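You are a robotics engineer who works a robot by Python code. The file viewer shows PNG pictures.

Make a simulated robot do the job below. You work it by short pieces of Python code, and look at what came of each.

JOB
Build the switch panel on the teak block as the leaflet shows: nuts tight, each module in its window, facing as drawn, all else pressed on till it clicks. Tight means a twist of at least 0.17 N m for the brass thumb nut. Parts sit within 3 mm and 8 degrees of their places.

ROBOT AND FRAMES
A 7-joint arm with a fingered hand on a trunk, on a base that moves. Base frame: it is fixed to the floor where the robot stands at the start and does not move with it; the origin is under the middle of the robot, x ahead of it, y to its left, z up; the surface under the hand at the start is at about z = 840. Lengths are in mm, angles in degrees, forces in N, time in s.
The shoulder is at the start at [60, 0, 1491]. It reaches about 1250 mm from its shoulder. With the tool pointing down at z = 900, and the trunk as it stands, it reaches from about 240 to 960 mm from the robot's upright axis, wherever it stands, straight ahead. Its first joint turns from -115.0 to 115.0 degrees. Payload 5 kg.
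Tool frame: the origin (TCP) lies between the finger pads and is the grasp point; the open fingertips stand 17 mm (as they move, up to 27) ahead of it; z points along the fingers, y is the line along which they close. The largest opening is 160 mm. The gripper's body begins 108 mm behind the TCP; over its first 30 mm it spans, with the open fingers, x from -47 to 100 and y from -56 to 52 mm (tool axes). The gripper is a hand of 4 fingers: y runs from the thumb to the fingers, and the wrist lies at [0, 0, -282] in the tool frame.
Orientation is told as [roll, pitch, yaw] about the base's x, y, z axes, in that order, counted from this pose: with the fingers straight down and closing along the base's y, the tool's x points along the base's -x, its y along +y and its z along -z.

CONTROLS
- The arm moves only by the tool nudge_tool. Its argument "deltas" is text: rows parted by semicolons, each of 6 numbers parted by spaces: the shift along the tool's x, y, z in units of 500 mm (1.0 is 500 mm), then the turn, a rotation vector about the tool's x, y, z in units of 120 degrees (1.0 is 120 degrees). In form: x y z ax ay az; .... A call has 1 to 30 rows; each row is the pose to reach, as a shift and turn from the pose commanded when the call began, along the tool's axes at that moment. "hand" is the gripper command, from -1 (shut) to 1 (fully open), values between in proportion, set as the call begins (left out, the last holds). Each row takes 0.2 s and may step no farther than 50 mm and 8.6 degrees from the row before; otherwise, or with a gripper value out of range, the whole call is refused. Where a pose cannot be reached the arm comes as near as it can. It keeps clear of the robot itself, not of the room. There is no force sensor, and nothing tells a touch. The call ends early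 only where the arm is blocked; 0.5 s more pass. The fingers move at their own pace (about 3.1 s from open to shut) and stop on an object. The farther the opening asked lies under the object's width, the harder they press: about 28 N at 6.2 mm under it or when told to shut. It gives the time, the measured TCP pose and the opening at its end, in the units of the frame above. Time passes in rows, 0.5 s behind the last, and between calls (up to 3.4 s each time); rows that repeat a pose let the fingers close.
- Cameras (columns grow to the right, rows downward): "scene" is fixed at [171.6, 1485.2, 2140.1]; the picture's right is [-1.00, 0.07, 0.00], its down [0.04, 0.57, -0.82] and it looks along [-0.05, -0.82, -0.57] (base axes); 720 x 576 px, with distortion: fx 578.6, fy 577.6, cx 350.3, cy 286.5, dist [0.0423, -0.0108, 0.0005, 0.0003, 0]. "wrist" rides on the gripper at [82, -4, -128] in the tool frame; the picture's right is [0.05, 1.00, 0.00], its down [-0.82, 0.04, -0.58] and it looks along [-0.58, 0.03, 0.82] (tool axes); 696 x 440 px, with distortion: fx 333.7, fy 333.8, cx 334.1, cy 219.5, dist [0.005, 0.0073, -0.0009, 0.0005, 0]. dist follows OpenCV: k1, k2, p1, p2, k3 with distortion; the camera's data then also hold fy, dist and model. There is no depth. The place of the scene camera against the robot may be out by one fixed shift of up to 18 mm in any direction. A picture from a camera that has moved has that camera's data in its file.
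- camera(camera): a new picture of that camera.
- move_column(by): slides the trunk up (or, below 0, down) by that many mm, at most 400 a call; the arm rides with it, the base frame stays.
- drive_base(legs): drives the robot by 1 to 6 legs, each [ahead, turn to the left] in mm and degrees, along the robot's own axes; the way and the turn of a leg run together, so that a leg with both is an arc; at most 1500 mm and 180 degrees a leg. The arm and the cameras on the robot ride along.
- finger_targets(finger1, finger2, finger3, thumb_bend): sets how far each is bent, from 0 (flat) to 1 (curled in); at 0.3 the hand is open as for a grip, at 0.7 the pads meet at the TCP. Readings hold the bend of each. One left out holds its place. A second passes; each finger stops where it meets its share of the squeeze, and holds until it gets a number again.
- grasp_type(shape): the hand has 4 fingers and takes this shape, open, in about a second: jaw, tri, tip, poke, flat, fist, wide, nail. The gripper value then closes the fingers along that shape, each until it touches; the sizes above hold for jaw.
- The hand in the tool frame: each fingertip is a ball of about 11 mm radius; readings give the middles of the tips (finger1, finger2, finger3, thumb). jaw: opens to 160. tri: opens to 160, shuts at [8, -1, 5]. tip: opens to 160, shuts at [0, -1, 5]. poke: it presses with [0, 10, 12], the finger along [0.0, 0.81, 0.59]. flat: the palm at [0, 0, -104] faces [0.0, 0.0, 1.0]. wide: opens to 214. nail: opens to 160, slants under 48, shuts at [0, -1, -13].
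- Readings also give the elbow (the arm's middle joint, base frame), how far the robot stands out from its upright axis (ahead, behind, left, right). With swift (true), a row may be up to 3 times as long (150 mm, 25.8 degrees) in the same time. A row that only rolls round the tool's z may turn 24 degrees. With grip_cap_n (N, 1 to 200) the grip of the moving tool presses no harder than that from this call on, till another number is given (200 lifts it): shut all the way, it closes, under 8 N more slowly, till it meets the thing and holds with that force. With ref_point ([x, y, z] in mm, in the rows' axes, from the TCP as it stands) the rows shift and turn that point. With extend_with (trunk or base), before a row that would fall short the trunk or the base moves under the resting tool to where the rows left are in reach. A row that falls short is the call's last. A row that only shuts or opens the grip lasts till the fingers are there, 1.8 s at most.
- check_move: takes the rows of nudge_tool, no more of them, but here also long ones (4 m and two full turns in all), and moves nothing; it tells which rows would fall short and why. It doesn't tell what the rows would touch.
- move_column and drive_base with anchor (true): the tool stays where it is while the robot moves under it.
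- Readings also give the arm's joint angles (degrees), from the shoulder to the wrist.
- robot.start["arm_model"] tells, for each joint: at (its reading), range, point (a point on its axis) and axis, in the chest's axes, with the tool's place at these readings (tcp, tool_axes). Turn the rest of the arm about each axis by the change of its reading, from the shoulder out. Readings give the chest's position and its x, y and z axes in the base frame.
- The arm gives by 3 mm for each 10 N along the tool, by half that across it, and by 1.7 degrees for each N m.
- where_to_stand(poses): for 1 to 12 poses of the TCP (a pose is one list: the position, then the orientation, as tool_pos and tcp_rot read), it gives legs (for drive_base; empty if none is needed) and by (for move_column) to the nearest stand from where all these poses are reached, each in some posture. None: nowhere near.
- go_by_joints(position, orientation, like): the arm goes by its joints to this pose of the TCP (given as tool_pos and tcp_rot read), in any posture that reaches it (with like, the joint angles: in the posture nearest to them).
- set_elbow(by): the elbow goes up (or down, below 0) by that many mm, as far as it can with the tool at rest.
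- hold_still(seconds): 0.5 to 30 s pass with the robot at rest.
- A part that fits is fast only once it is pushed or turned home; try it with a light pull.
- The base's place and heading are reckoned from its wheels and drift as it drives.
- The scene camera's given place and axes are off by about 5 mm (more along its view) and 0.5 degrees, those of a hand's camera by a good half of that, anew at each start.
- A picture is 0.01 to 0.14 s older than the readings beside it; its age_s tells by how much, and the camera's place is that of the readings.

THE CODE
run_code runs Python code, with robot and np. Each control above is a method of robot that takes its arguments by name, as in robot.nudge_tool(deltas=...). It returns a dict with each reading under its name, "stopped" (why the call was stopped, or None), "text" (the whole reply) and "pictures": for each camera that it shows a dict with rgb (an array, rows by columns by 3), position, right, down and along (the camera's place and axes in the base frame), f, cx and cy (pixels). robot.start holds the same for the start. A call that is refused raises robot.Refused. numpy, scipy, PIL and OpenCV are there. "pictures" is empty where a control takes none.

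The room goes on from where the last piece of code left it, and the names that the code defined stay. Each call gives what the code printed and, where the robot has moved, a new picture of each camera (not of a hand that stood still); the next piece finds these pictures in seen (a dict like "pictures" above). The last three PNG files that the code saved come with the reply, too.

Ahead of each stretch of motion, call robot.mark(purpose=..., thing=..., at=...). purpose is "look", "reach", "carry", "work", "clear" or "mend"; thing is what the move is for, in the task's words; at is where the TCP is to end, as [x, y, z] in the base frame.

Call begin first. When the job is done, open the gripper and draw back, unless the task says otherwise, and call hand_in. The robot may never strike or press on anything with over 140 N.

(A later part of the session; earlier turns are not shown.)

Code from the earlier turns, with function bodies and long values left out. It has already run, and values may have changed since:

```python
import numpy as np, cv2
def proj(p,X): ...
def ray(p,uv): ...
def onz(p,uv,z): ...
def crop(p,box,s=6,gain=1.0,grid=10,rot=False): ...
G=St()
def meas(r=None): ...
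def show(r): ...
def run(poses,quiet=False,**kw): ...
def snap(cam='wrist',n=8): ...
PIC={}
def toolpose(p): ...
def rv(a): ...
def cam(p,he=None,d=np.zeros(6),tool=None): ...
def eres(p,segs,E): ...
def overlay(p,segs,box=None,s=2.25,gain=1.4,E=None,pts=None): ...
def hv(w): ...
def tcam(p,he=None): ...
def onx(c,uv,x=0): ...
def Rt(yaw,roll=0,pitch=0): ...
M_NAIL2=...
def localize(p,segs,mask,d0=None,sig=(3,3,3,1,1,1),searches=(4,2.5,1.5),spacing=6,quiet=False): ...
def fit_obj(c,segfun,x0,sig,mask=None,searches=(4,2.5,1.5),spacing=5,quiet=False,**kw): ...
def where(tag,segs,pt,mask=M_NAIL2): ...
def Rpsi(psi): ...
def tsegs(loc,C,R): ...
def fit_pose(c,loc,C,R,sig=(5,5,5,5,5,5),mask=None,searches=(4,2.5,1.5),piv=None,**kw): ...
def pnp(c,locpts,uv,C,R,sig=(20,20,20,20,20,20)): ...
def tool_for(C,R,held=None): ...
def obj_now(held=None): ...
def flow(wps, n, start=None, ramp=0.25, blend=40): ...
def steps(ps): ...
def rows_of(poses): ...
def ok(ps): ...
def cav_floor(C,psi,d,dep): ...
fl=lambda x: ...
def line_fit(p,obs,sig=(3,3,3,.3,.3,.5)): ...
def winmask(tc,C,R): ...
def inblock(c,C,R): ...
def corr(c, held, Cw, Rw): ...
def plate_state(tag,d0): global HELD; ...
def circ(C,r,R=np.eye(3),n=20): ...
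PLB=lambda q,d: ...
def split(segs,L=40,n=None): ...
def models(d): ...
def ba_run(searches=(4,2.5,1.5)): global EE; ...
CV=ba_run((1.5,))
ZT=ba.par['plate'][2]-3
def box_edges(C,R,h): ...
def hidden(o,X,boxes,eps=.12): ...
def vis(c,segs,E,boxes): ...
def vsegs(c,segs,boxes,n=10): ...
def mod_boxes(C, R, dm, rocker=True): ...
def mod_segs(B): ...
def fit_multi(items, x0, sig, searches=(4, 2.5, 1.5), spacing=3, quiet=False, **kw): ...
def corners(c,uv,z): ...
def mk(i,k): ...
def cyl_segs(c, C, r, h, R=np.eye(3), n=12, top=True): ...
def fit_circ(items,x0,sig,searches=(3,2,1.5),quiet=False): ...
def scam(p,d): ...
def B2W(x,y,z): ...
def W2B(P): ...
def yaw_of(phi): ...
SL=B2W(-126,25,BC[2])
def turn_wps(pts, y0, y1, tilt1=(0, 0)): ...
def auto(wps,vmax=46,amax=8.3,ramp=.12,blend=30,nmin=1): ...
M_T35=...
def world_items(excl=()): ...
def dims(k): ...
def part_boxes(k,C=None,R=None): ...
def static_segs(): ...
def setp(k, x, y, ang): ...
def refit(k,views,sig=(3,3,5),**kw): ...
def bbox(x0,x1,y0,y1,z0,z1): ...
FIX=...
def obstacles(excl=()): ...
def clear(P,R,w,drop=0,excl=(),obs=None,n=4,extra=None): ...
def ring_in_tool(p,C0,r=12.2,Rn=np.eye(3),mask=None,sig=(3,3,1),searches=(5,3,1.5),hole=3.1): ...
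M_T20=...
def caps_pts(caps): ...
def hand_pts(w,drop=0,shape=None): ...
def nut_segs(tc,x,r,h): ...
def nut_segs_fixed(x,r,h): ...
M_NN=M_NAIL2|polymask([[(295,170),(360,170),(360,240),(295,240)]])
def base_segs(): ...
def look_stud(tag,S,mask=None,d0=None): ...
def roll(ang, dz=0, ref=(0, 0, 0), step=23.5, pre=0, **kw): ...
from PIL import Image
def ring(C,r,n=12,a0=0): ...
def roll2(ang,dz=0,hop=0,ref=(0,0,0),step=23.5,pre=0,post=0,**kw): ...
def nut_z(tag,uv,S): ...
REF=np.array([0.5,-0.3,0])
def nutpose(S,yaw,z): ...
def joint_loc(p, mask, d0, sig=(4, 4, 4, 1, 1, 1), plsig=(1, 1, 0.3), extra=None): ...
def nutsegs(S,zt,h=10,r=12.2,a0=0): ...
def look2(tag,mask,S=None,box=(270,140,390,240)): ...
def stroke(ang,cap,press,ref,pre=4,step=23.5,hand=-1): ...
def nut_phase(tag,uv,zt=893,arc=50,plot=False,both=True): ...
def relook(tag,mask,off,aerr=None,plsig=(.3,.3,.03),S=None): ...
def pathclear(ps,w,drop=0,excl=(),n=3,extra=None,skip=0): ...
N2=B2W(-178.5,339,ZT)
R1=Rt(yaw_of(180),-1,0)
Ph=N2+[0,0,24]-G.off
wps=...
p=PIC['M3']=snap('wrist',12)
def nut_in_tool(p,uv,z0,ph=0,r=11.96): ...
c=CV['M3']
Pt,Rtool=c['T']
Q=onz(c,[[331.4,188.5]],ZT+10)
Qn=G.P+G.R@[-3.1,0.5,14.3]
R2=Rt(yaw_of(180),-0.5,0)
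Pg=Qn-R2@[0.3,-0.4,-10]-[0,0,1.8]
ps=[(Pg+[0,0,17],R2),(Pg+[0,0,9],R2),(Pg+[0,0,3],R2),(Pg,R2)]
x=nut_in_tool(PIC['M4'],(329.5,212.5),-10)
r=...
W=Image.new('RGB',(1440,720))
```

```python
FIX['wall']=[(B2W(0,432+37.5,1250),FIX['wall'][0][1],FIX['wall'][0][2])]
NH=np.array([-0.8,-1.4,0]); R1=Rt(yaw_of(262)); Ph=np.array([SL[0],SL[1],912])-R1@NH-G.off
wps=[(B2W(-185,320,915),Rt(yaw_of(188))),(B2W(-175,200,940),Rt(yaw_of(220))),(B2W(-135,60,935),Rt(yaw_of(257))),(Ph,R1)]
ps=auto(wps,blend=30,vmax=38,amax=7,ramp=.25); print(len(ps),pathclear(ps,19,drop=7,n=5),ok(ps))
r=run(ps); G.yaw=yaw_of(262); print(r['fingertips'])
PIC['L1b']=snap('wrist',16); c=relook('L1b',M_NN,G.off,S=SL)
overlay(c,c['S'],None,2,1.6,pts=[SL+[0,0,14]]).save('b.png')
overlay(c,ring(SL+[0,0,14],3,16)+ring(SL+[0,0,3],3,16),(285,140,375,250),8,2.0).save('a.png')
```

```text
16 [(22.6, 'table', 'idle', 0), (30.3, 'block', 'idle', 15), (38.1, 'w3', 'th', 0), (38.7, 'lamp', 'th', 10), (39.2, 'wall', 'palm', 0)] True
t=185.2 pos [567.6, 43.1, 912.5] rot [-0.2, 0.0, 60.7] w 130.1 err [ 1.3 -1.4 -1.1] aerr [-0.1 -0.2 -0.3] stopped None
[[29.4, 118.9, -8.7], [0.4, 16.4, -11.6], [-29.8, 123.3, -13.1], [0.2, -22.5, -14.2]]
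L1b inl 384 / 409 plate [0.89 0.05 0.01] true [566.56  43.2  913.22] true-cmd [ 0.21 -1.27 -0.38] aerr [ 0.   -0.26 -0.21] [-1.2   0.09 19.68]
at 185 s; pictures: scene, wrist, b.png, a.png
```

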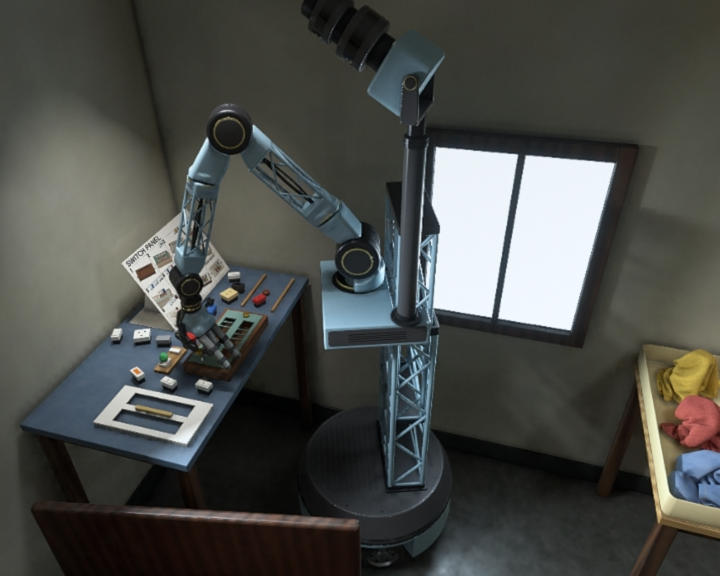

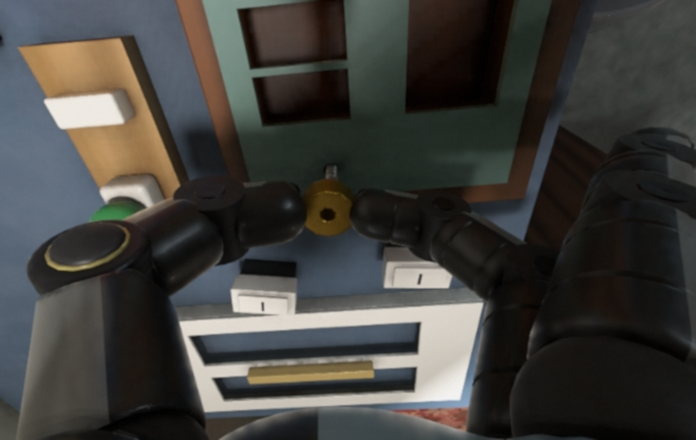

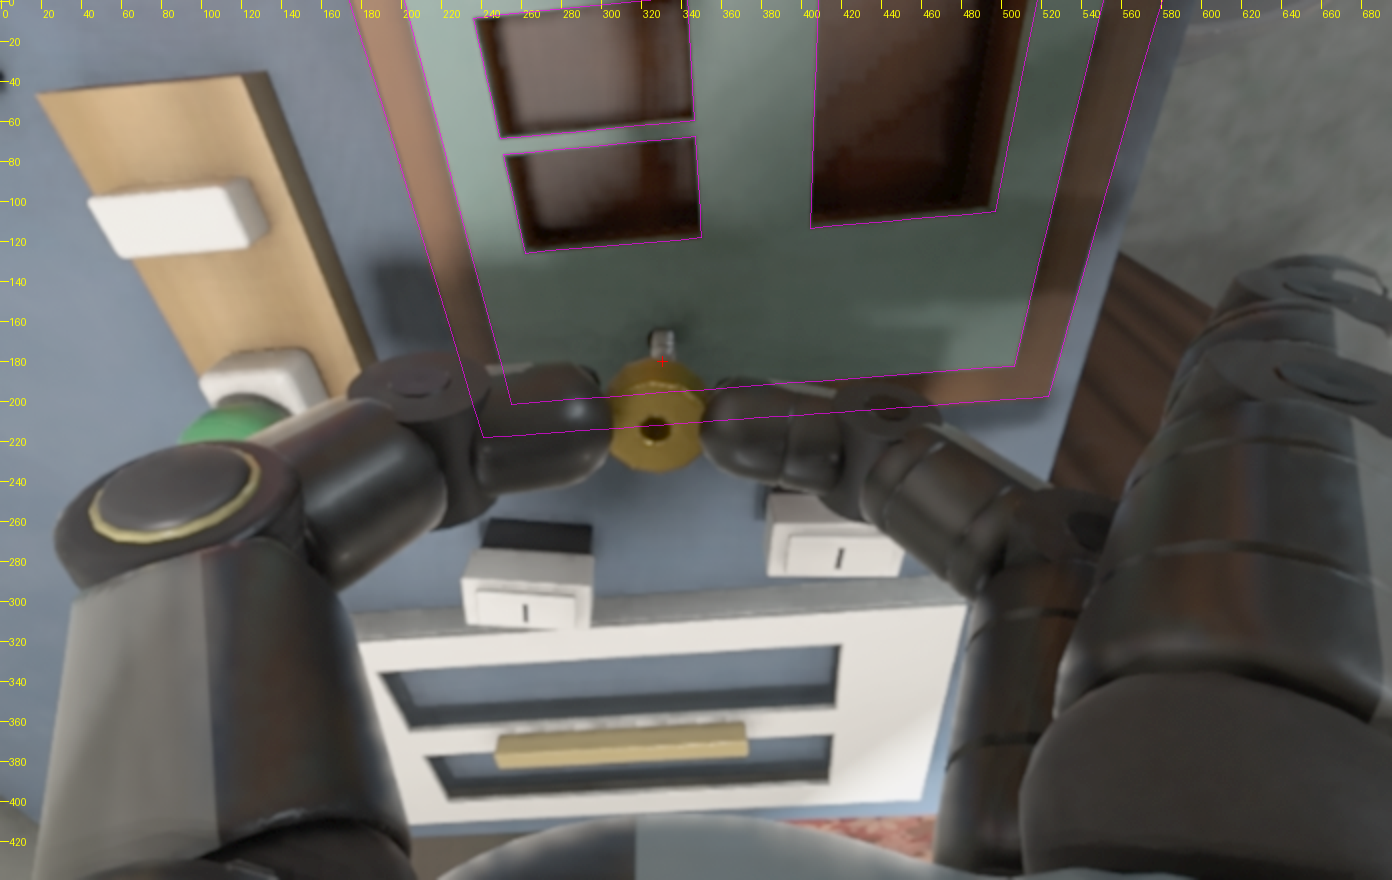

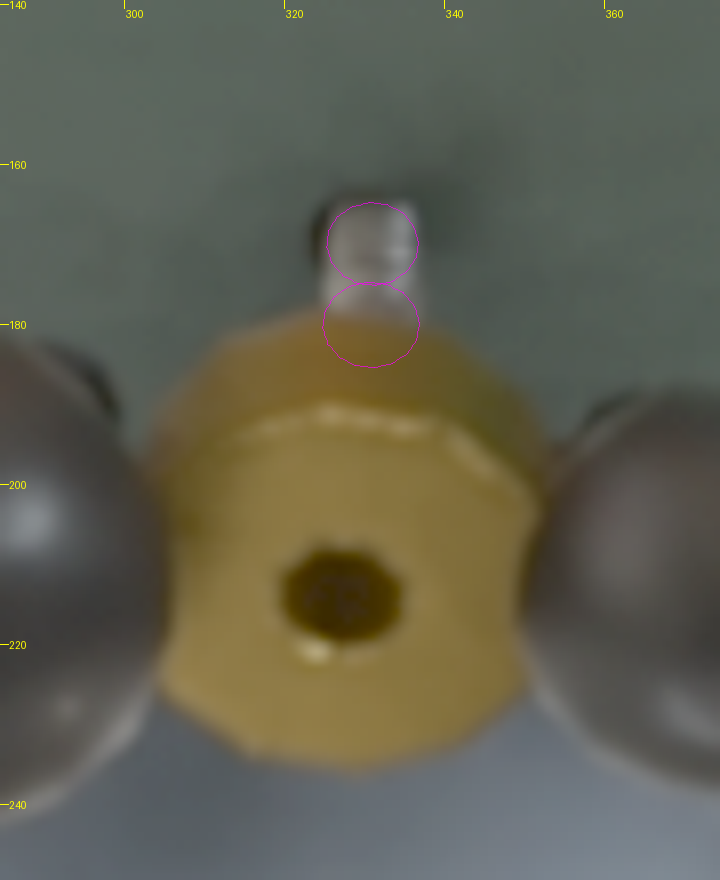

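```python
t=tcam(PIC['L1b']); o=np.array(t['position']); d=ray(t,[[327.2,214.0]])[0]; NH=o+d*(-10.5-o[2])/d[2]; print(NH)
Pt,Rtool=c['T']; tgt=np.array([SL[0],SL[1],906.3]); dP=tgt-(Pt+Rtool@NH); print(dP)
Pa=G.P+dP
r=run(flow([(Pa,G.R)],3,ramp=.5))
PIC['L2b']=snap('wrist',16); c=relook('L2b',M_NN,[.2,-1.3,-.4],S=SL)
overlay(c,ring(SL+[0,0,14],3,16),(285,160,375,250),8,2.0).save('a.png')
```

```text
[ -1.07  -1.33 -10.5 ]
[ -1.04   0.8  -17.43]
t=186.1 pos [567.1, 43.5, 894.7] rot [-0.1, 0.0, 60.7] w 130.1 err [ 1.8 -1.8 -1.5] aerr [-0.  -0.1 -0.3] stopped None
L2b inl 410 / 437 plate [0.86 0.02 0.04] true [566.62  43.46 895.98] true-cmd [ 1.31 -1.82 -0.2 ] aerr [-0.07 -0.11 -0.18] [-0.99 -0.06  2.43]
at 186 s; pictures: scene, wrist, a.png
```

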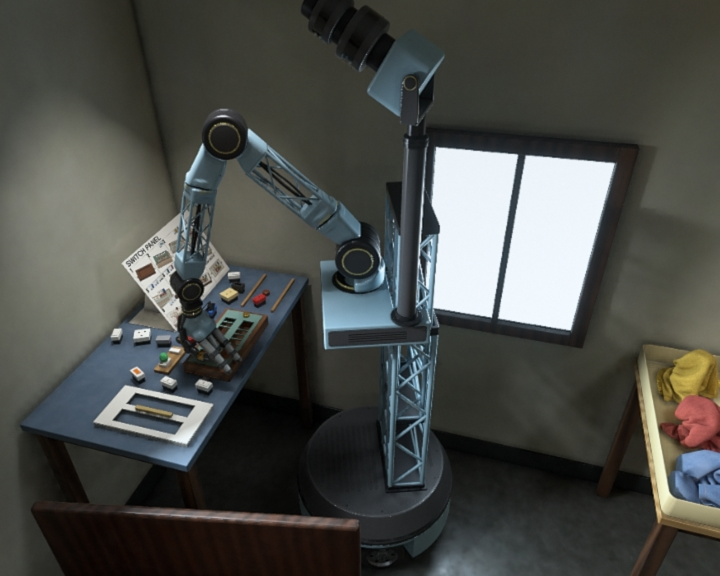

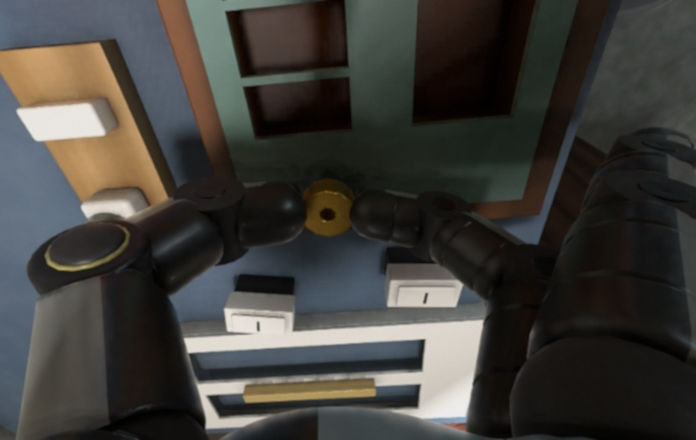

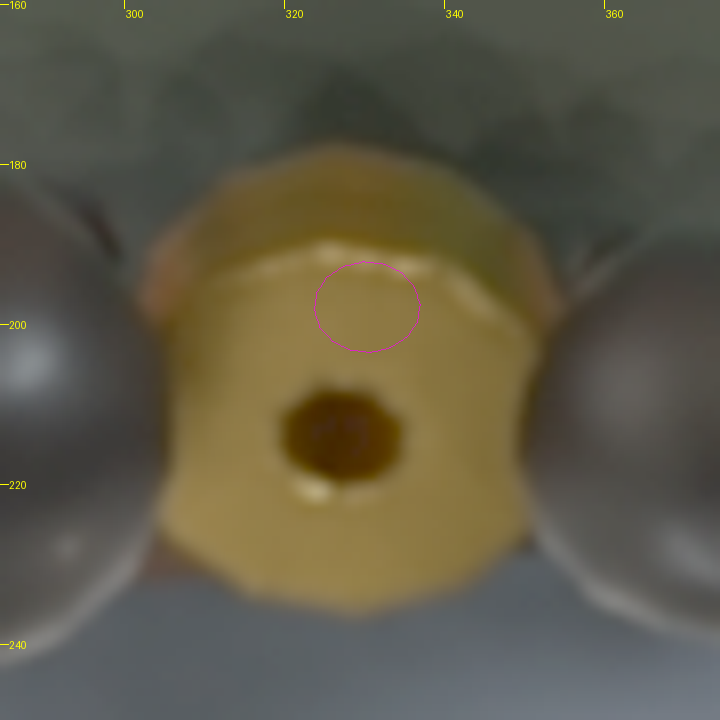

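```python
Pa=G.P+G.R@[0.05,1.3,1.6]
r=run([(Pa,G.R)])
PIC['L3b']=snap('wrist',16); c=relook('L3b',M_NN,[1.3,-1.8,-.2],S=SL)
Pt,Rtool=c['T']; e=(Rtool.T@(SL+[0,0,14]-Pt)-NH)[:2]; print(e)
if np.hypot(*e)<0.65:
    Pb=G.P+G.R@[e[0]*.5,e[1]*.5,0]
    r=run([(Pb-[0,0,z],G.R) for z in(1.5,3.5,6,8)]); print(r['fingertips'])
    PIC['L4b']=snap('wrist',16); c=relook('L4b',M_NN,[1.3,-1.8,-.2],S=SL)
overlay(c,ring(SL+[0,0,14],3,16),(285,160,375,250),8,2.0).save('a.png')
```

```text
t=186.8 pos [565.1, 44.1, 894.8] rot [-0.1, 0.0, 60.6] w 130.1 err [ 0.9 -1.8  0.2] aerr [-0.  -0.1 -0.4] stopped None
L3b inl 415 / 446 plate [0.86 0.04 0.03] true [565.09  44.   894.32] true-cmd [ 0.94 -1.86 -0.26] aerr [-0.09 -0.12 -0.2 ] [-1.26 -1.66  0.77]
[-0.19 -0.34]
t=187.7 pos [564.8, 44.2, 887.6] rot [-0.1, 0.0, 60.6] w 130.1 err [ 0.5 -1.7  1. ] aerr [-0.  -0.1 -0.4] stopped None
[[29.4, 118.9, -8.7], [0.4, 16.4, -11.6], [-29.8, 123.3, -13.1], [-0.4, -23.5, -14.7]]
L4b inl 411 / 470 plate [0.91 0.02 0.04] true [565.23  44.08 886.54] true-cmd [ 0.88 -1.79 -0.03] aerr [-0.08 -0.07 -0.22] [-1.13 -1.59 -7.  ]
at 188 s; pictures: scene, wrist, a.png
```

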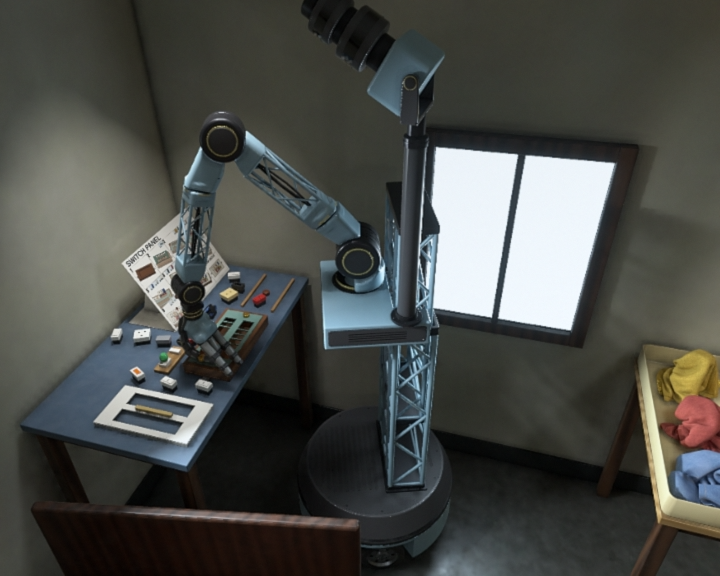

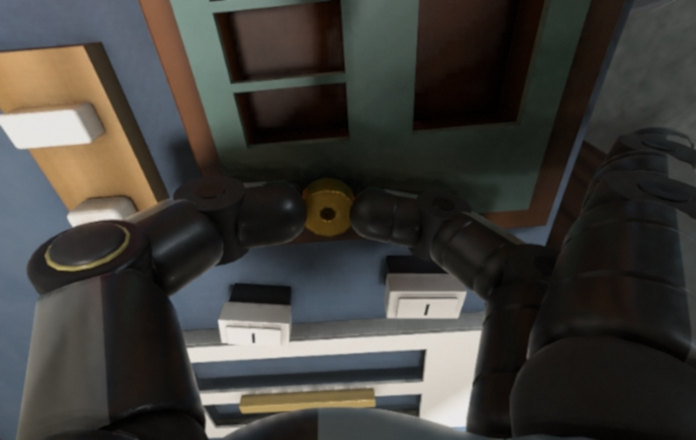

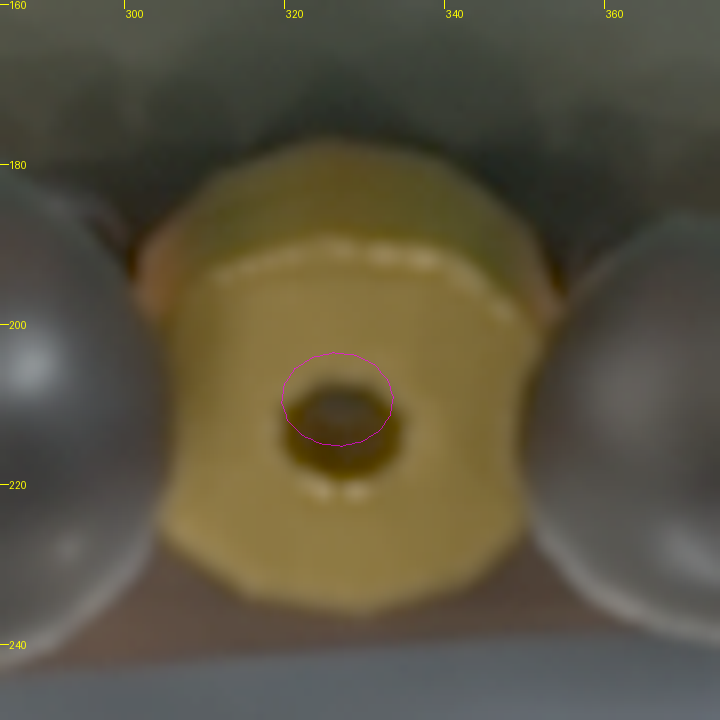

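```python
robot.mark(purpose='work',thing='second brass thumb nut',at=[float(v) for v in G.P])
r=roll2(120,1.5,0,(-1.1,-1.5,0),step=18)
PIC['L5b']=snap('wrist',16); c=relook('L5b',M_NN,[.9,-1.8,0],S=SL)
overlay(c,ring(SL+[0,0,14],3,16),(285,160,375,250),8,2.0).save('a.png')
```

```text
t=189.9 pos [569.0, 46.4, 884.4] rot [0.1, 0.0, -59.6] w 129.5 err [ 2.1 -1.4 -0.7] aerr [ 0.1 -0.1 -0.6] stopped None
  tips [[29.9, 118.4, -9.0], [0.4, 16.4, -11.6], [-30.4, 121.6, -12.5], [-0.4, -23.5, -14.7]] j [-15.1, 39.9, -11.2, 125.5, 25.7, 16.7, -48.8] [260.0, -210.0]
L5b inl 472 / 563 plate [ 1.48  0.39 -0.03] true [567.44  45.95 885.59] true-cmd [ 0.53 -1.87  0.52] aerr [ 0.06 -0.16 -0.65] [-1.29 -1.05 -7.96]
at 190 s; pictures: scene, wrist, a.png
```

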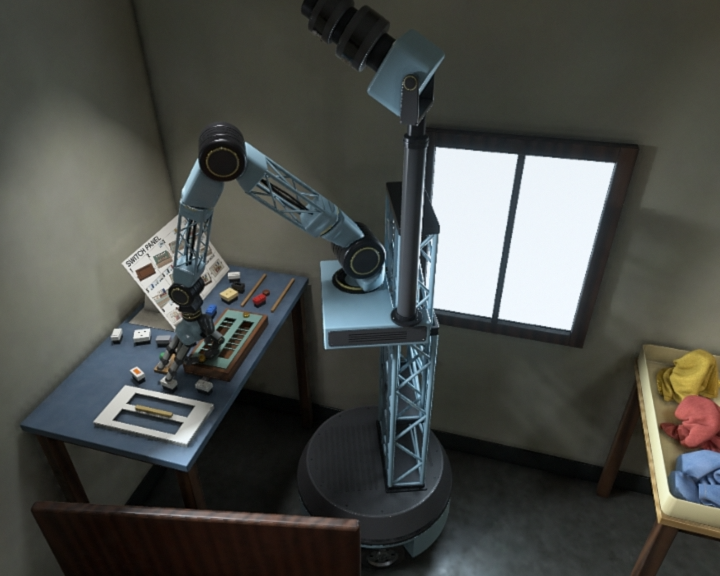

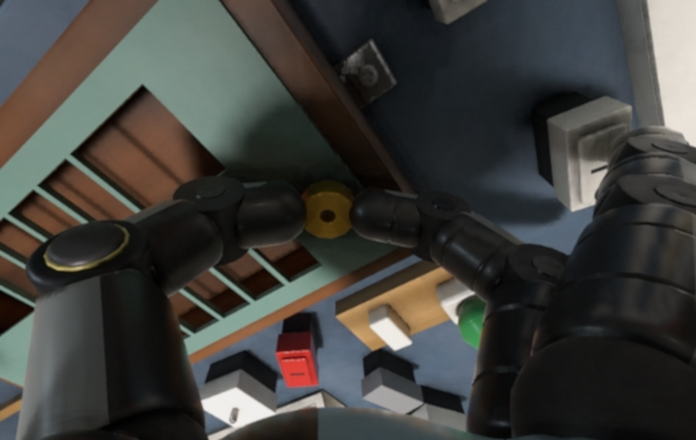

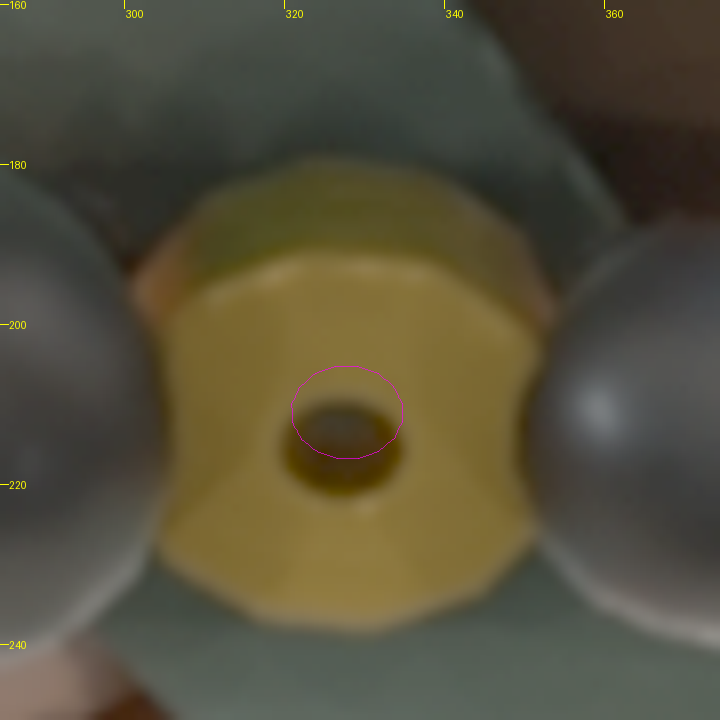

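```python
G.off=np.array([0.7,-1.7,0.])
P1,R1=nutpose(SL,G.yaw,924)
robot.mark(purpose='reach',thing='second brass thumb nut',at=[float(v) for v in nutpose(SL,115,905)[0]])
run([(G.P,G.R),(G.P+[0,0,4],G.R),(G.P+[0,0,20],G.R),(P1,R1)],hand=hv(34))
G.last=robot.grasp_type(shape='tip'); G.shape='tip'
# wind back while the fingers come in, sink at the end
ang=G.yaw-115; n=14; f=np.clip(np.cumsum(np.r_[.6,np.ones(9),.7,.3,0,0]/10.6),0,1); z=np.r_[np.zeros(n-3),6,14,19]
print(np.diff(np.r_[0,f])*ang)
rows='; '.join('0 0 %.6f 0 0 %.6f'%(b/500,ang*a/120) for a,b in zip(f,z))
r=G.last=robot.nudge_tool(deltas=rows,ref_point=[float(v) for v in REF],hand=hv(34))
R2=G.R@rv([0,0,ang]); G.P=G.P+G.R@(REF+[0,0,19])-R2@REF; G.R=R2; G.yaw=115; show(r); print(r['fingertips'],r["joints allow a turn about the tool's z of"])
PIC['L6b']=snap('wrist',16); c=relook('L6b',M_T35,G.off,S=SL)
overlay(c,ring(SL+[0,0,14],3,16),(270,140,390,240),8,2.0).save('a.png')
```

```text
t=192.2 pos [568.5, 44.2, 922.3] rot [0.3, -0.1, -59.2] w 34.8 err [ 1.5 -1.5 -1.7] aerr [ 0.1 -0.3 -0.2] stopped None
[ -9.85 -16.42 -16.42 -16.42 -16.42 -16.42 -16.42 -16.42 -16.42 -16.42 -11.49  -4.93  -0.    -0.  ]
t=196.4 pos [567.9, 46.8, 904.2] rot [-0.2, 0.1, 114.7] w 34.2 err [ 1.9  0.5 -0.8] aerr [-0.  -0.2 -0.3] stopped None
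[[29.3, 124.7, -15.0], [-0.8, 26.2, 6.5], [-30.8, 125.2, -14.9], [0.2, -30.2, 4.2]] [360.0, -30.0]
L6b inl 420 / 518 plate [-1.73 -0.32  0.02] true [566.62  45.71 904.49] true-cmd [ 0.64 -0.61 -0.51] aerr [ 0.22 -0.13 -0.5 ] [ 1.54  0.14 10.94]
at 196 s; pictures: scene, wrist, a.png
```

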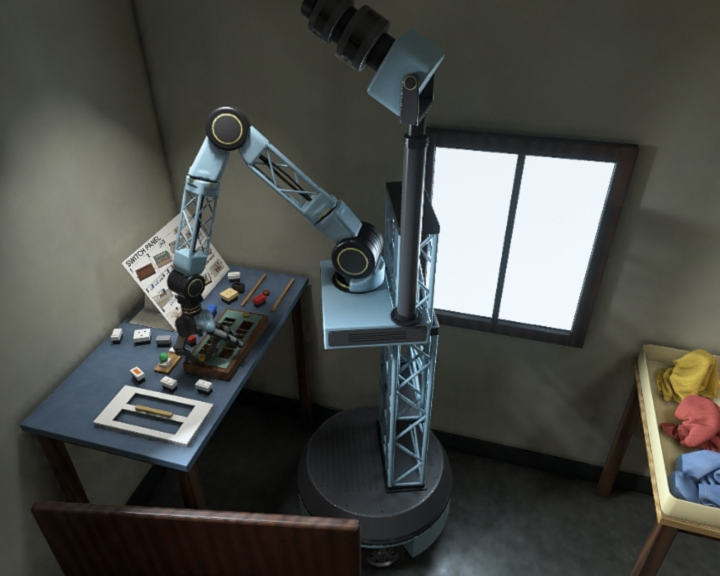

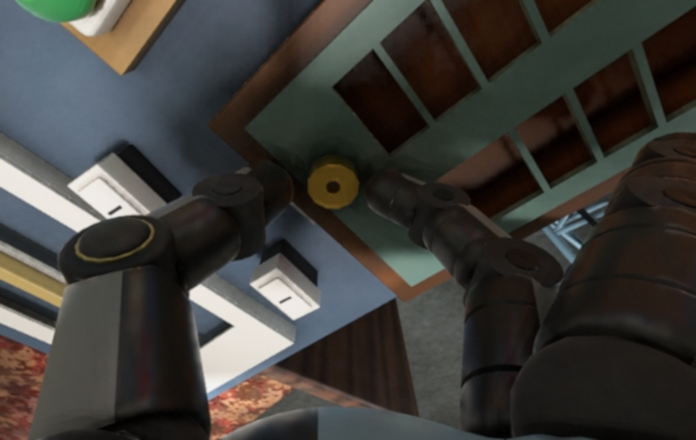

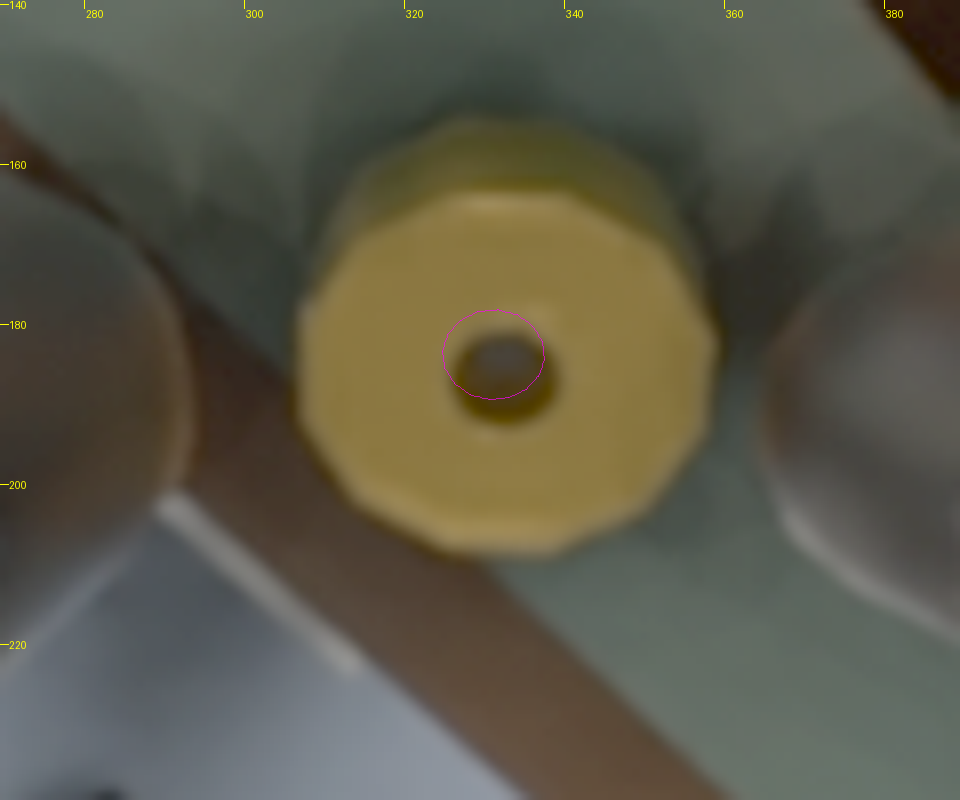

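```python
def stroke(ang,shift=(0,0,0),dz=0,ref=None,pre=3,step=23.5,**kw):
    ref=np.array(REF if ref is None else ref,float); s=np.array(shift,float)
    n=int(np.ceil(abs(ang)/step+.6)); w=np.ones(n)
    if n>2: w[0]=w[-1]=.7
    f=np.r_[np.zeros(pre),np.cumsum(w)/w.sum()]
    rows='; '.join('%.6f %.6f %.6f 0 0 %.6f'%(s[0]/500,s[1]/500,(s[2]+dz*a)/500,ang*a/120) for a in f)
    r=G.last=robot.nudge_tool(deltas=rows,ref_point=[float(v) for v in ref],**kw)
    R2=G.R@rv([0,0,ang]); G.P=G.P+G.R@(ref+s+[0,0,dz])-R2@ref; G.R=R2; G.yaw-=ang
    G.log.append((G.P.copy(),G.R.copy(),{k:v for k,v in r.items() if k!='pictures'}))
    if r['stopped']: print(r['text']); G.P,G.R=meas(r)
    show(r); print('  tips',r['fingertips'],r['bend']); return r
robot.mark(purpose='work',thing='second brass thumb nut',at=[float(v) for v in G.P])
r=stroke(168,(0.6,0.8,-0.5),0,hand=hv(17),grip_cap_n=8)
PIC['L7b']=snap('wrist',16); c=relook('L7b',M_T20,G.off,S=SL)
overlay(c,ring(SL+[0,0,14],3,16),(270,140,390,240),8,2.0).save('a.png')
```

```text
t=199.0 pos [568.0, 44.8, 904.9] rot [0.6, 0.1, -53.6] w 18.5 err [ 1.5 -0.1 -0.6] aerr [ 0.4 -0.4 -0.6] stopped None
  tips [[30.7, 96.0, 4.6], [0.2, 19.0, 5.8], [-30.6, 102.6, 2.0], [-0.5, -20.8, 3.0]] [0.27, 0.66, 0.18, 0.65]
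L7b inl 552 / 610 plate [ 1.99  0.44 -0.02] true [566.79  42.9  905.16] true-cmd [ 0.26 -1.99 -0.34] aerr [ 0.34 -0.58 -0.65] [ 0.92  0.99 11.62]
at 199 s; pictures: scene, wrist, a.png
```

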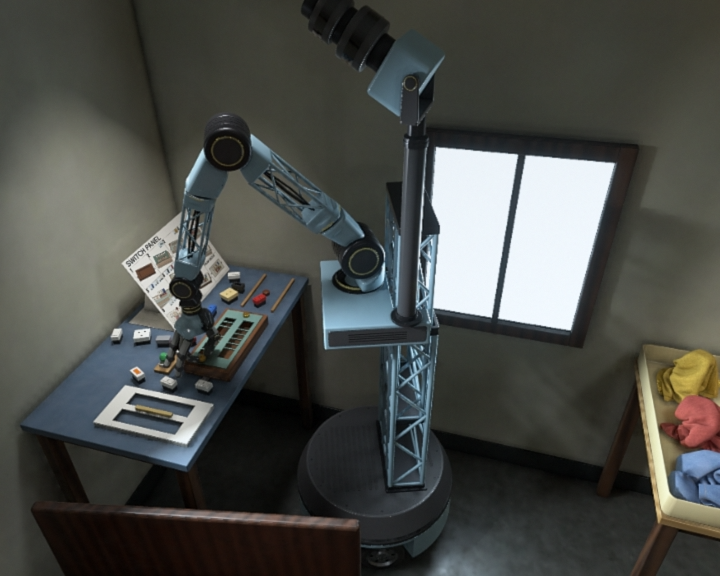

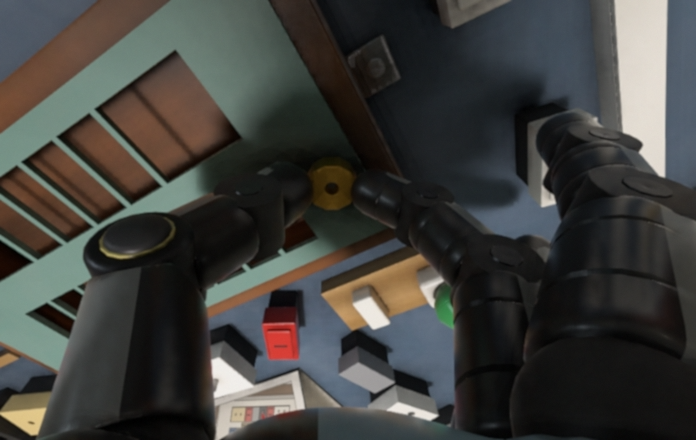

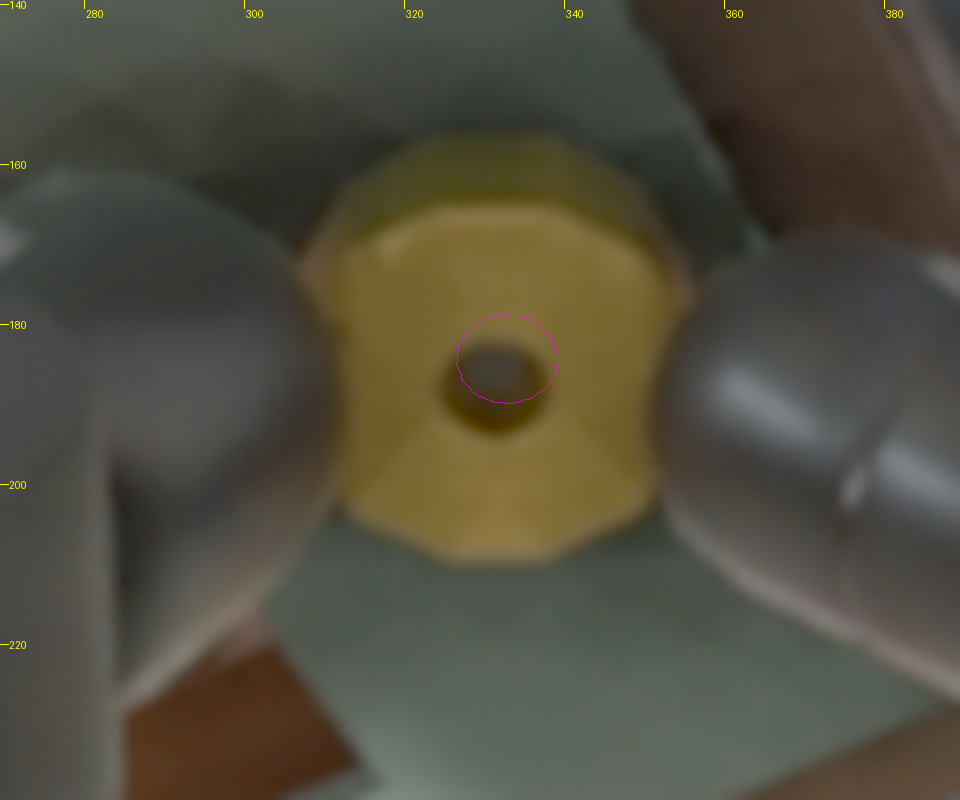

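```python
def loc_any(tag,mask,off,extra=()):
    p=PIC[tag]; d0=np.r_[p['cmd'][0]-toolpose(p)[0]+off,0,0,0]
    segs=base_segs()+sum([mod_segs(part_boxes(k)) for k in extra],[])
    CV[tag]=localize(p,segs,mask,d0=d0*.5,sig=(2,2,2,.3,.3,.3),spacing=4); return CV[tag]
c=loc_any('M2',M_NAIL2,np.array([1,-2,1.]),('grey','pin3','orange'))
LP=B2W(-149.4,149.8,0)
prof=[(898,6.5),(892,11),(884,13),(875,12)]
segs=sum([ring(LP+[0,0,z],r,16) for z,r in prof],[])
W=Image.new('RGB',(1440,1440))
W.paste(overlay(c,segs,(160,40,280,160),6,1.6),(0,0))
i=1
for k,cc in CV.items():
    u=proj(cc,LP+[0,0,880]); dist=np.linalg.norm(cc['position']-LP-[0,0,880])
    if 30<u[0]<666 and 30<u[1]<410: print(k,np.round(u),round(dist))
for k in('N14','B1','N0'):
    u=proj(CV[k],LP+[0,0,875]); W.paste(overlay(CV[k],segs,(u[0]-60,u[1]-60,u[0]+60,u[1]+60),6,1.6),((i%2)*720,(i//2)*720)); i+=1
W.save('a.png')
```

```text
localize d [-0.26  0.41  0.79 -0.67 -0.57  0.12] n 595 med 0.47 sd [0.02 0.03 0.06 0.03 0.02 0.01]
W0 [579. 240.] 658
B1 [256. 343.] 408
B2 [219. 159.] 257
B3 [220. 158.] 258
P1 [601.  39.] 261
C1 [347. 129.] 208
N0 [229. 200.] 244
N1 [216. 225.] 221
N2 [202. 292.] 191
N3 [191. 312.] 182
N5 [211. 302.] 184
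N6 [201. 315.] 179
N7 [206. 315.] 181
N8 [209. 300.] 187
N10 [211. 297.] 188
N12 [213. 315.] 178
N14 [213. 170.] 228
R7 [657. 398.] 410
M2 [212. 114.] 173
L1b [123. 220.] 232
L2b [106. 239.] 220
L3b [101. 241.] 220
L4b [ 93. 250.] 215
L5b [479. 318.] 231
L7b [454. 300.] 246
at 199 s; pictures: a.png
```

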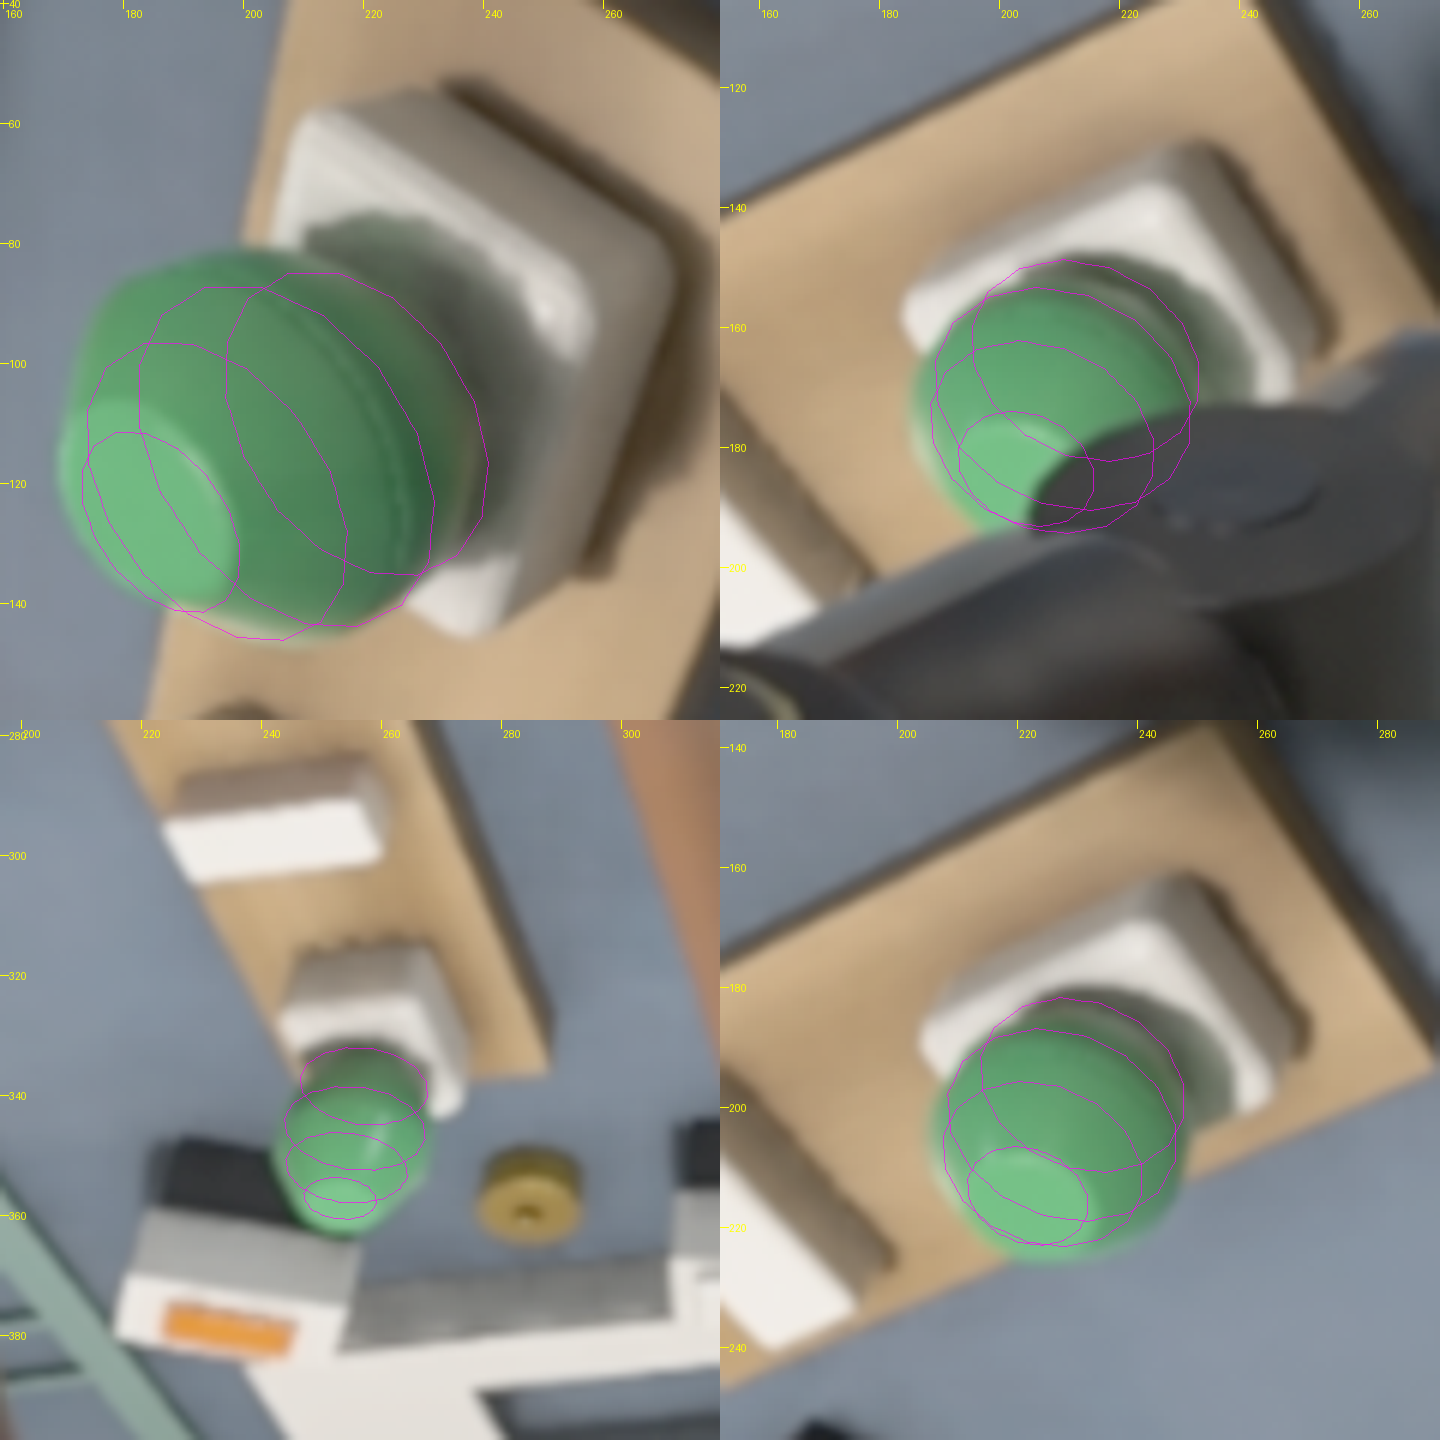

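```python
REFZ=np.array([0.5,-0.3,8.])
def cone(ang,dz=0,hop=0,pre=0,step=23.,ref=None,shift=(0,0,0),**kw):
    # turn about the vertical through ref (tool frame), whatever the lean; ang>0 clockwise
    ref=REFZ if ref is None else np.array(ref,float); ax=G.R.T@[0,0,-1.]; s=np.array(shift,float)
    n=int(np.ceil(abs(ang)/step+.6)); w=np.ones(n)
    if n>2: w[0]=w[-1]=.7
    f=np.r_[np.zeros(pre),np.cumsum(w)/w.sum()]; z=dz*f-hop*np.clip(np.minimum(f,1-f)/.15,0,1)
    rows='; '.join('%.6f %.6f %.6f %.6f %.6f %.6f'%(*((s+ax*b)/500),*(ax*ang*a/120)) for a,b in zip(f,z))
    try: r=robot.nudge_tool(deltas=rows,ref_point=[float(v) for v in ref],**kw)
    except robot.Refused as e:
        print('refused:',e); r=robot.nudge_tool(deltas=rows,ref_point=[float(v) for v in ref],swift=True,**kw)
    G.last=r; R2=G.R@rv(ax*ang); G.P=G.P+G.R@(ref+s+ax*dz)-R2@ref; G.R=R2; G.yaw-=ang
    G.log.append((G.P.copy(),G.R.copy(),{k:v for k,v in r.items() if k!='pictures'}))
    if r['stopped']: print(r['text']); G.P,G.R=meas(r)
    show(r); print('  tips',r['fingertips'],r['bend']); return r
R1=Rt(G.yaw,-3.5,0); P1=G.P+G.R@REFZ-R1@REFZ
run([(P1,R1)])
r=cone(232)
PIC['L8b']=snap('wrist',16); c=relook('L8b',M_T20,G.off,S=SL)
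overlay(c,ring(SL+[0,0,14],3,16),(270,140,390,240),8,2.0).save('a.png')
```

```text
t=199.7 pos [567.6, 44.4, 905.0] rot [3.8, -0.3, -53.4] w 18.3 err [ 1.5 -0.2 -0.5] aerr [-0.1 -0.4 -0.4] stopped None
t=202.5 pos [568.4, 45.0, 905.0] rot [3.3, 0.0, 74.4] w 17.6 err [ 2.1 -0.5 -0.5] aerr [-0.1 -0.2 -0.6] stopped None
  tips [[30.1, 97.8, 2.7], [0.1, 19.0, 5.5], [-30.2, 99.1, 3.0], [1.0, -22.2, 3.8]] [0.24, 0.66, 0.24, 0.65]
L8b inl 426 / 463 plate [ 1.16 -0.11  0.  ] true [567.04  44.42 904.9 ] true-cmd [ 0.74 -1.13 -0.6 ] aerr [-0.07 -0.14 -0.71] [ 0.08 -0.82 11.33]
at 203 s; pictures: scene, wrist, a.png
```

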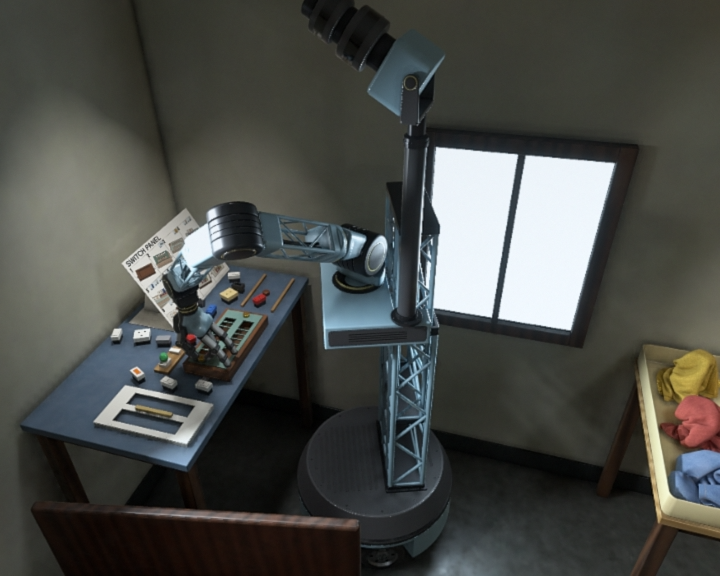

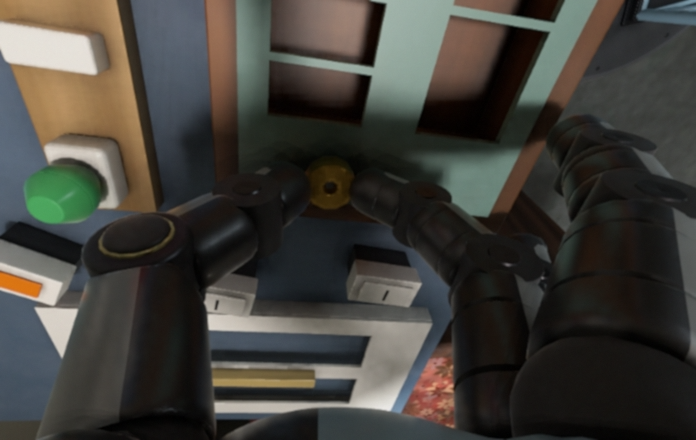

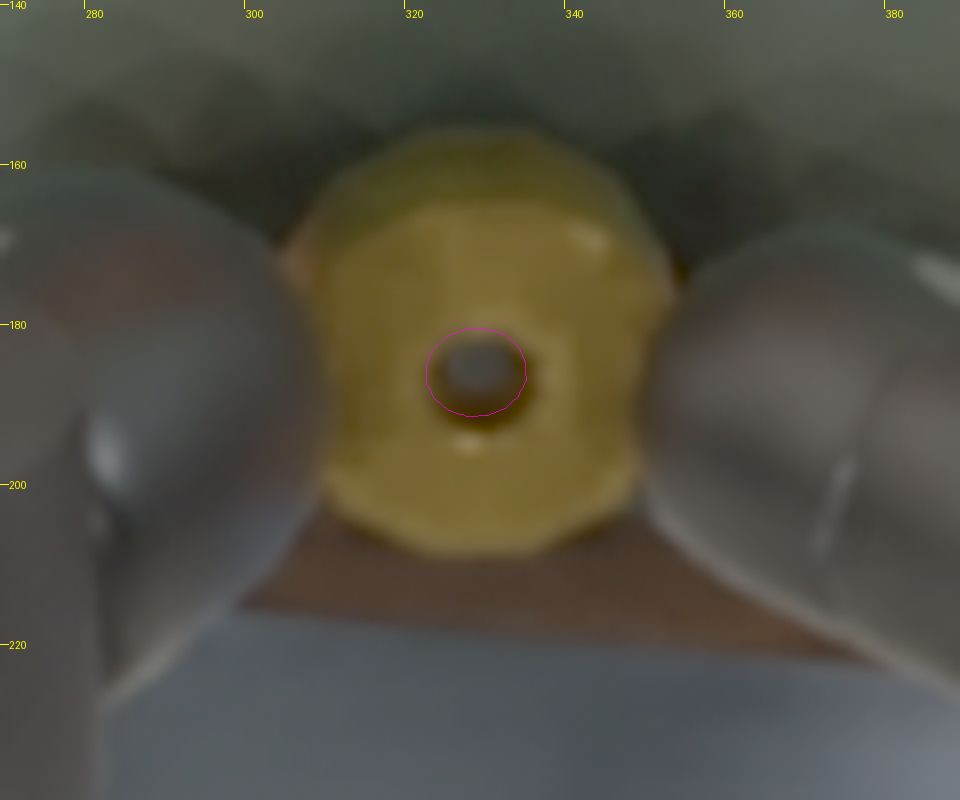

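```python
r=cone(-400,0,1.5,pre=2,hand=hv(33))
PIC['L9b']=snap('wrist',16)
r=cone(400,0.2,pre=3,hand=hv(15),grip_cap_n=7)
PIC['L10b']=snap('wrist',16); c=relook('L10b',M_T20,G.off,S=SL)
W=Image.new('RGB',(1440,700))
for i,k in enumerate(('L9b','L10b')): W.paste(crop(PIC[k],(301,155,361,213),12,1.8),(i*720,0))
W.save('a.png')
```

```text
t=208.2 pos [567.8, 44.2, 904.0] rot [3.1, -0.1, 115.0] w 31.5 err [ 1.9 -1.4 -1.5] aerr [ 0.3 -0.3 -0. ] stopped None
  tips [[30.0, 125.8, -14.9], [0.4, 26.5, 7.0], [-30.3, 124.6, -15.3], [-0.4, -29.1, 4.3]] [0.01, 0.62, 0.02, 0.62]
t=218.2 pos [567.4, 44.1, 907.5] rot [3.3, -0.1, 74.6] w 18.0 err [ 1.1 -1.4  2.2] aerr [ 0.  -0.2 -0.4] stopped None
  tips [[29.4, 107.0, -1.5], [-0.2, 12.9, 2.5], [-30.3, 106.4, -2.1], [0.6, -18.6, 3.1]] [0.17, 0.7, 0.18, 0.66]
L10b inl 381 / 462 plate [ 1.07  0.12 -0.04] true [567.09  44.1  907.77] true-cmd [ 0.79 -1.44  2.47] aerr [ 0.02 -0.42 -0.54] [-0.17 -0.78 14.2 ]
at 218 s; pictures: scene, wrist, a.png
```

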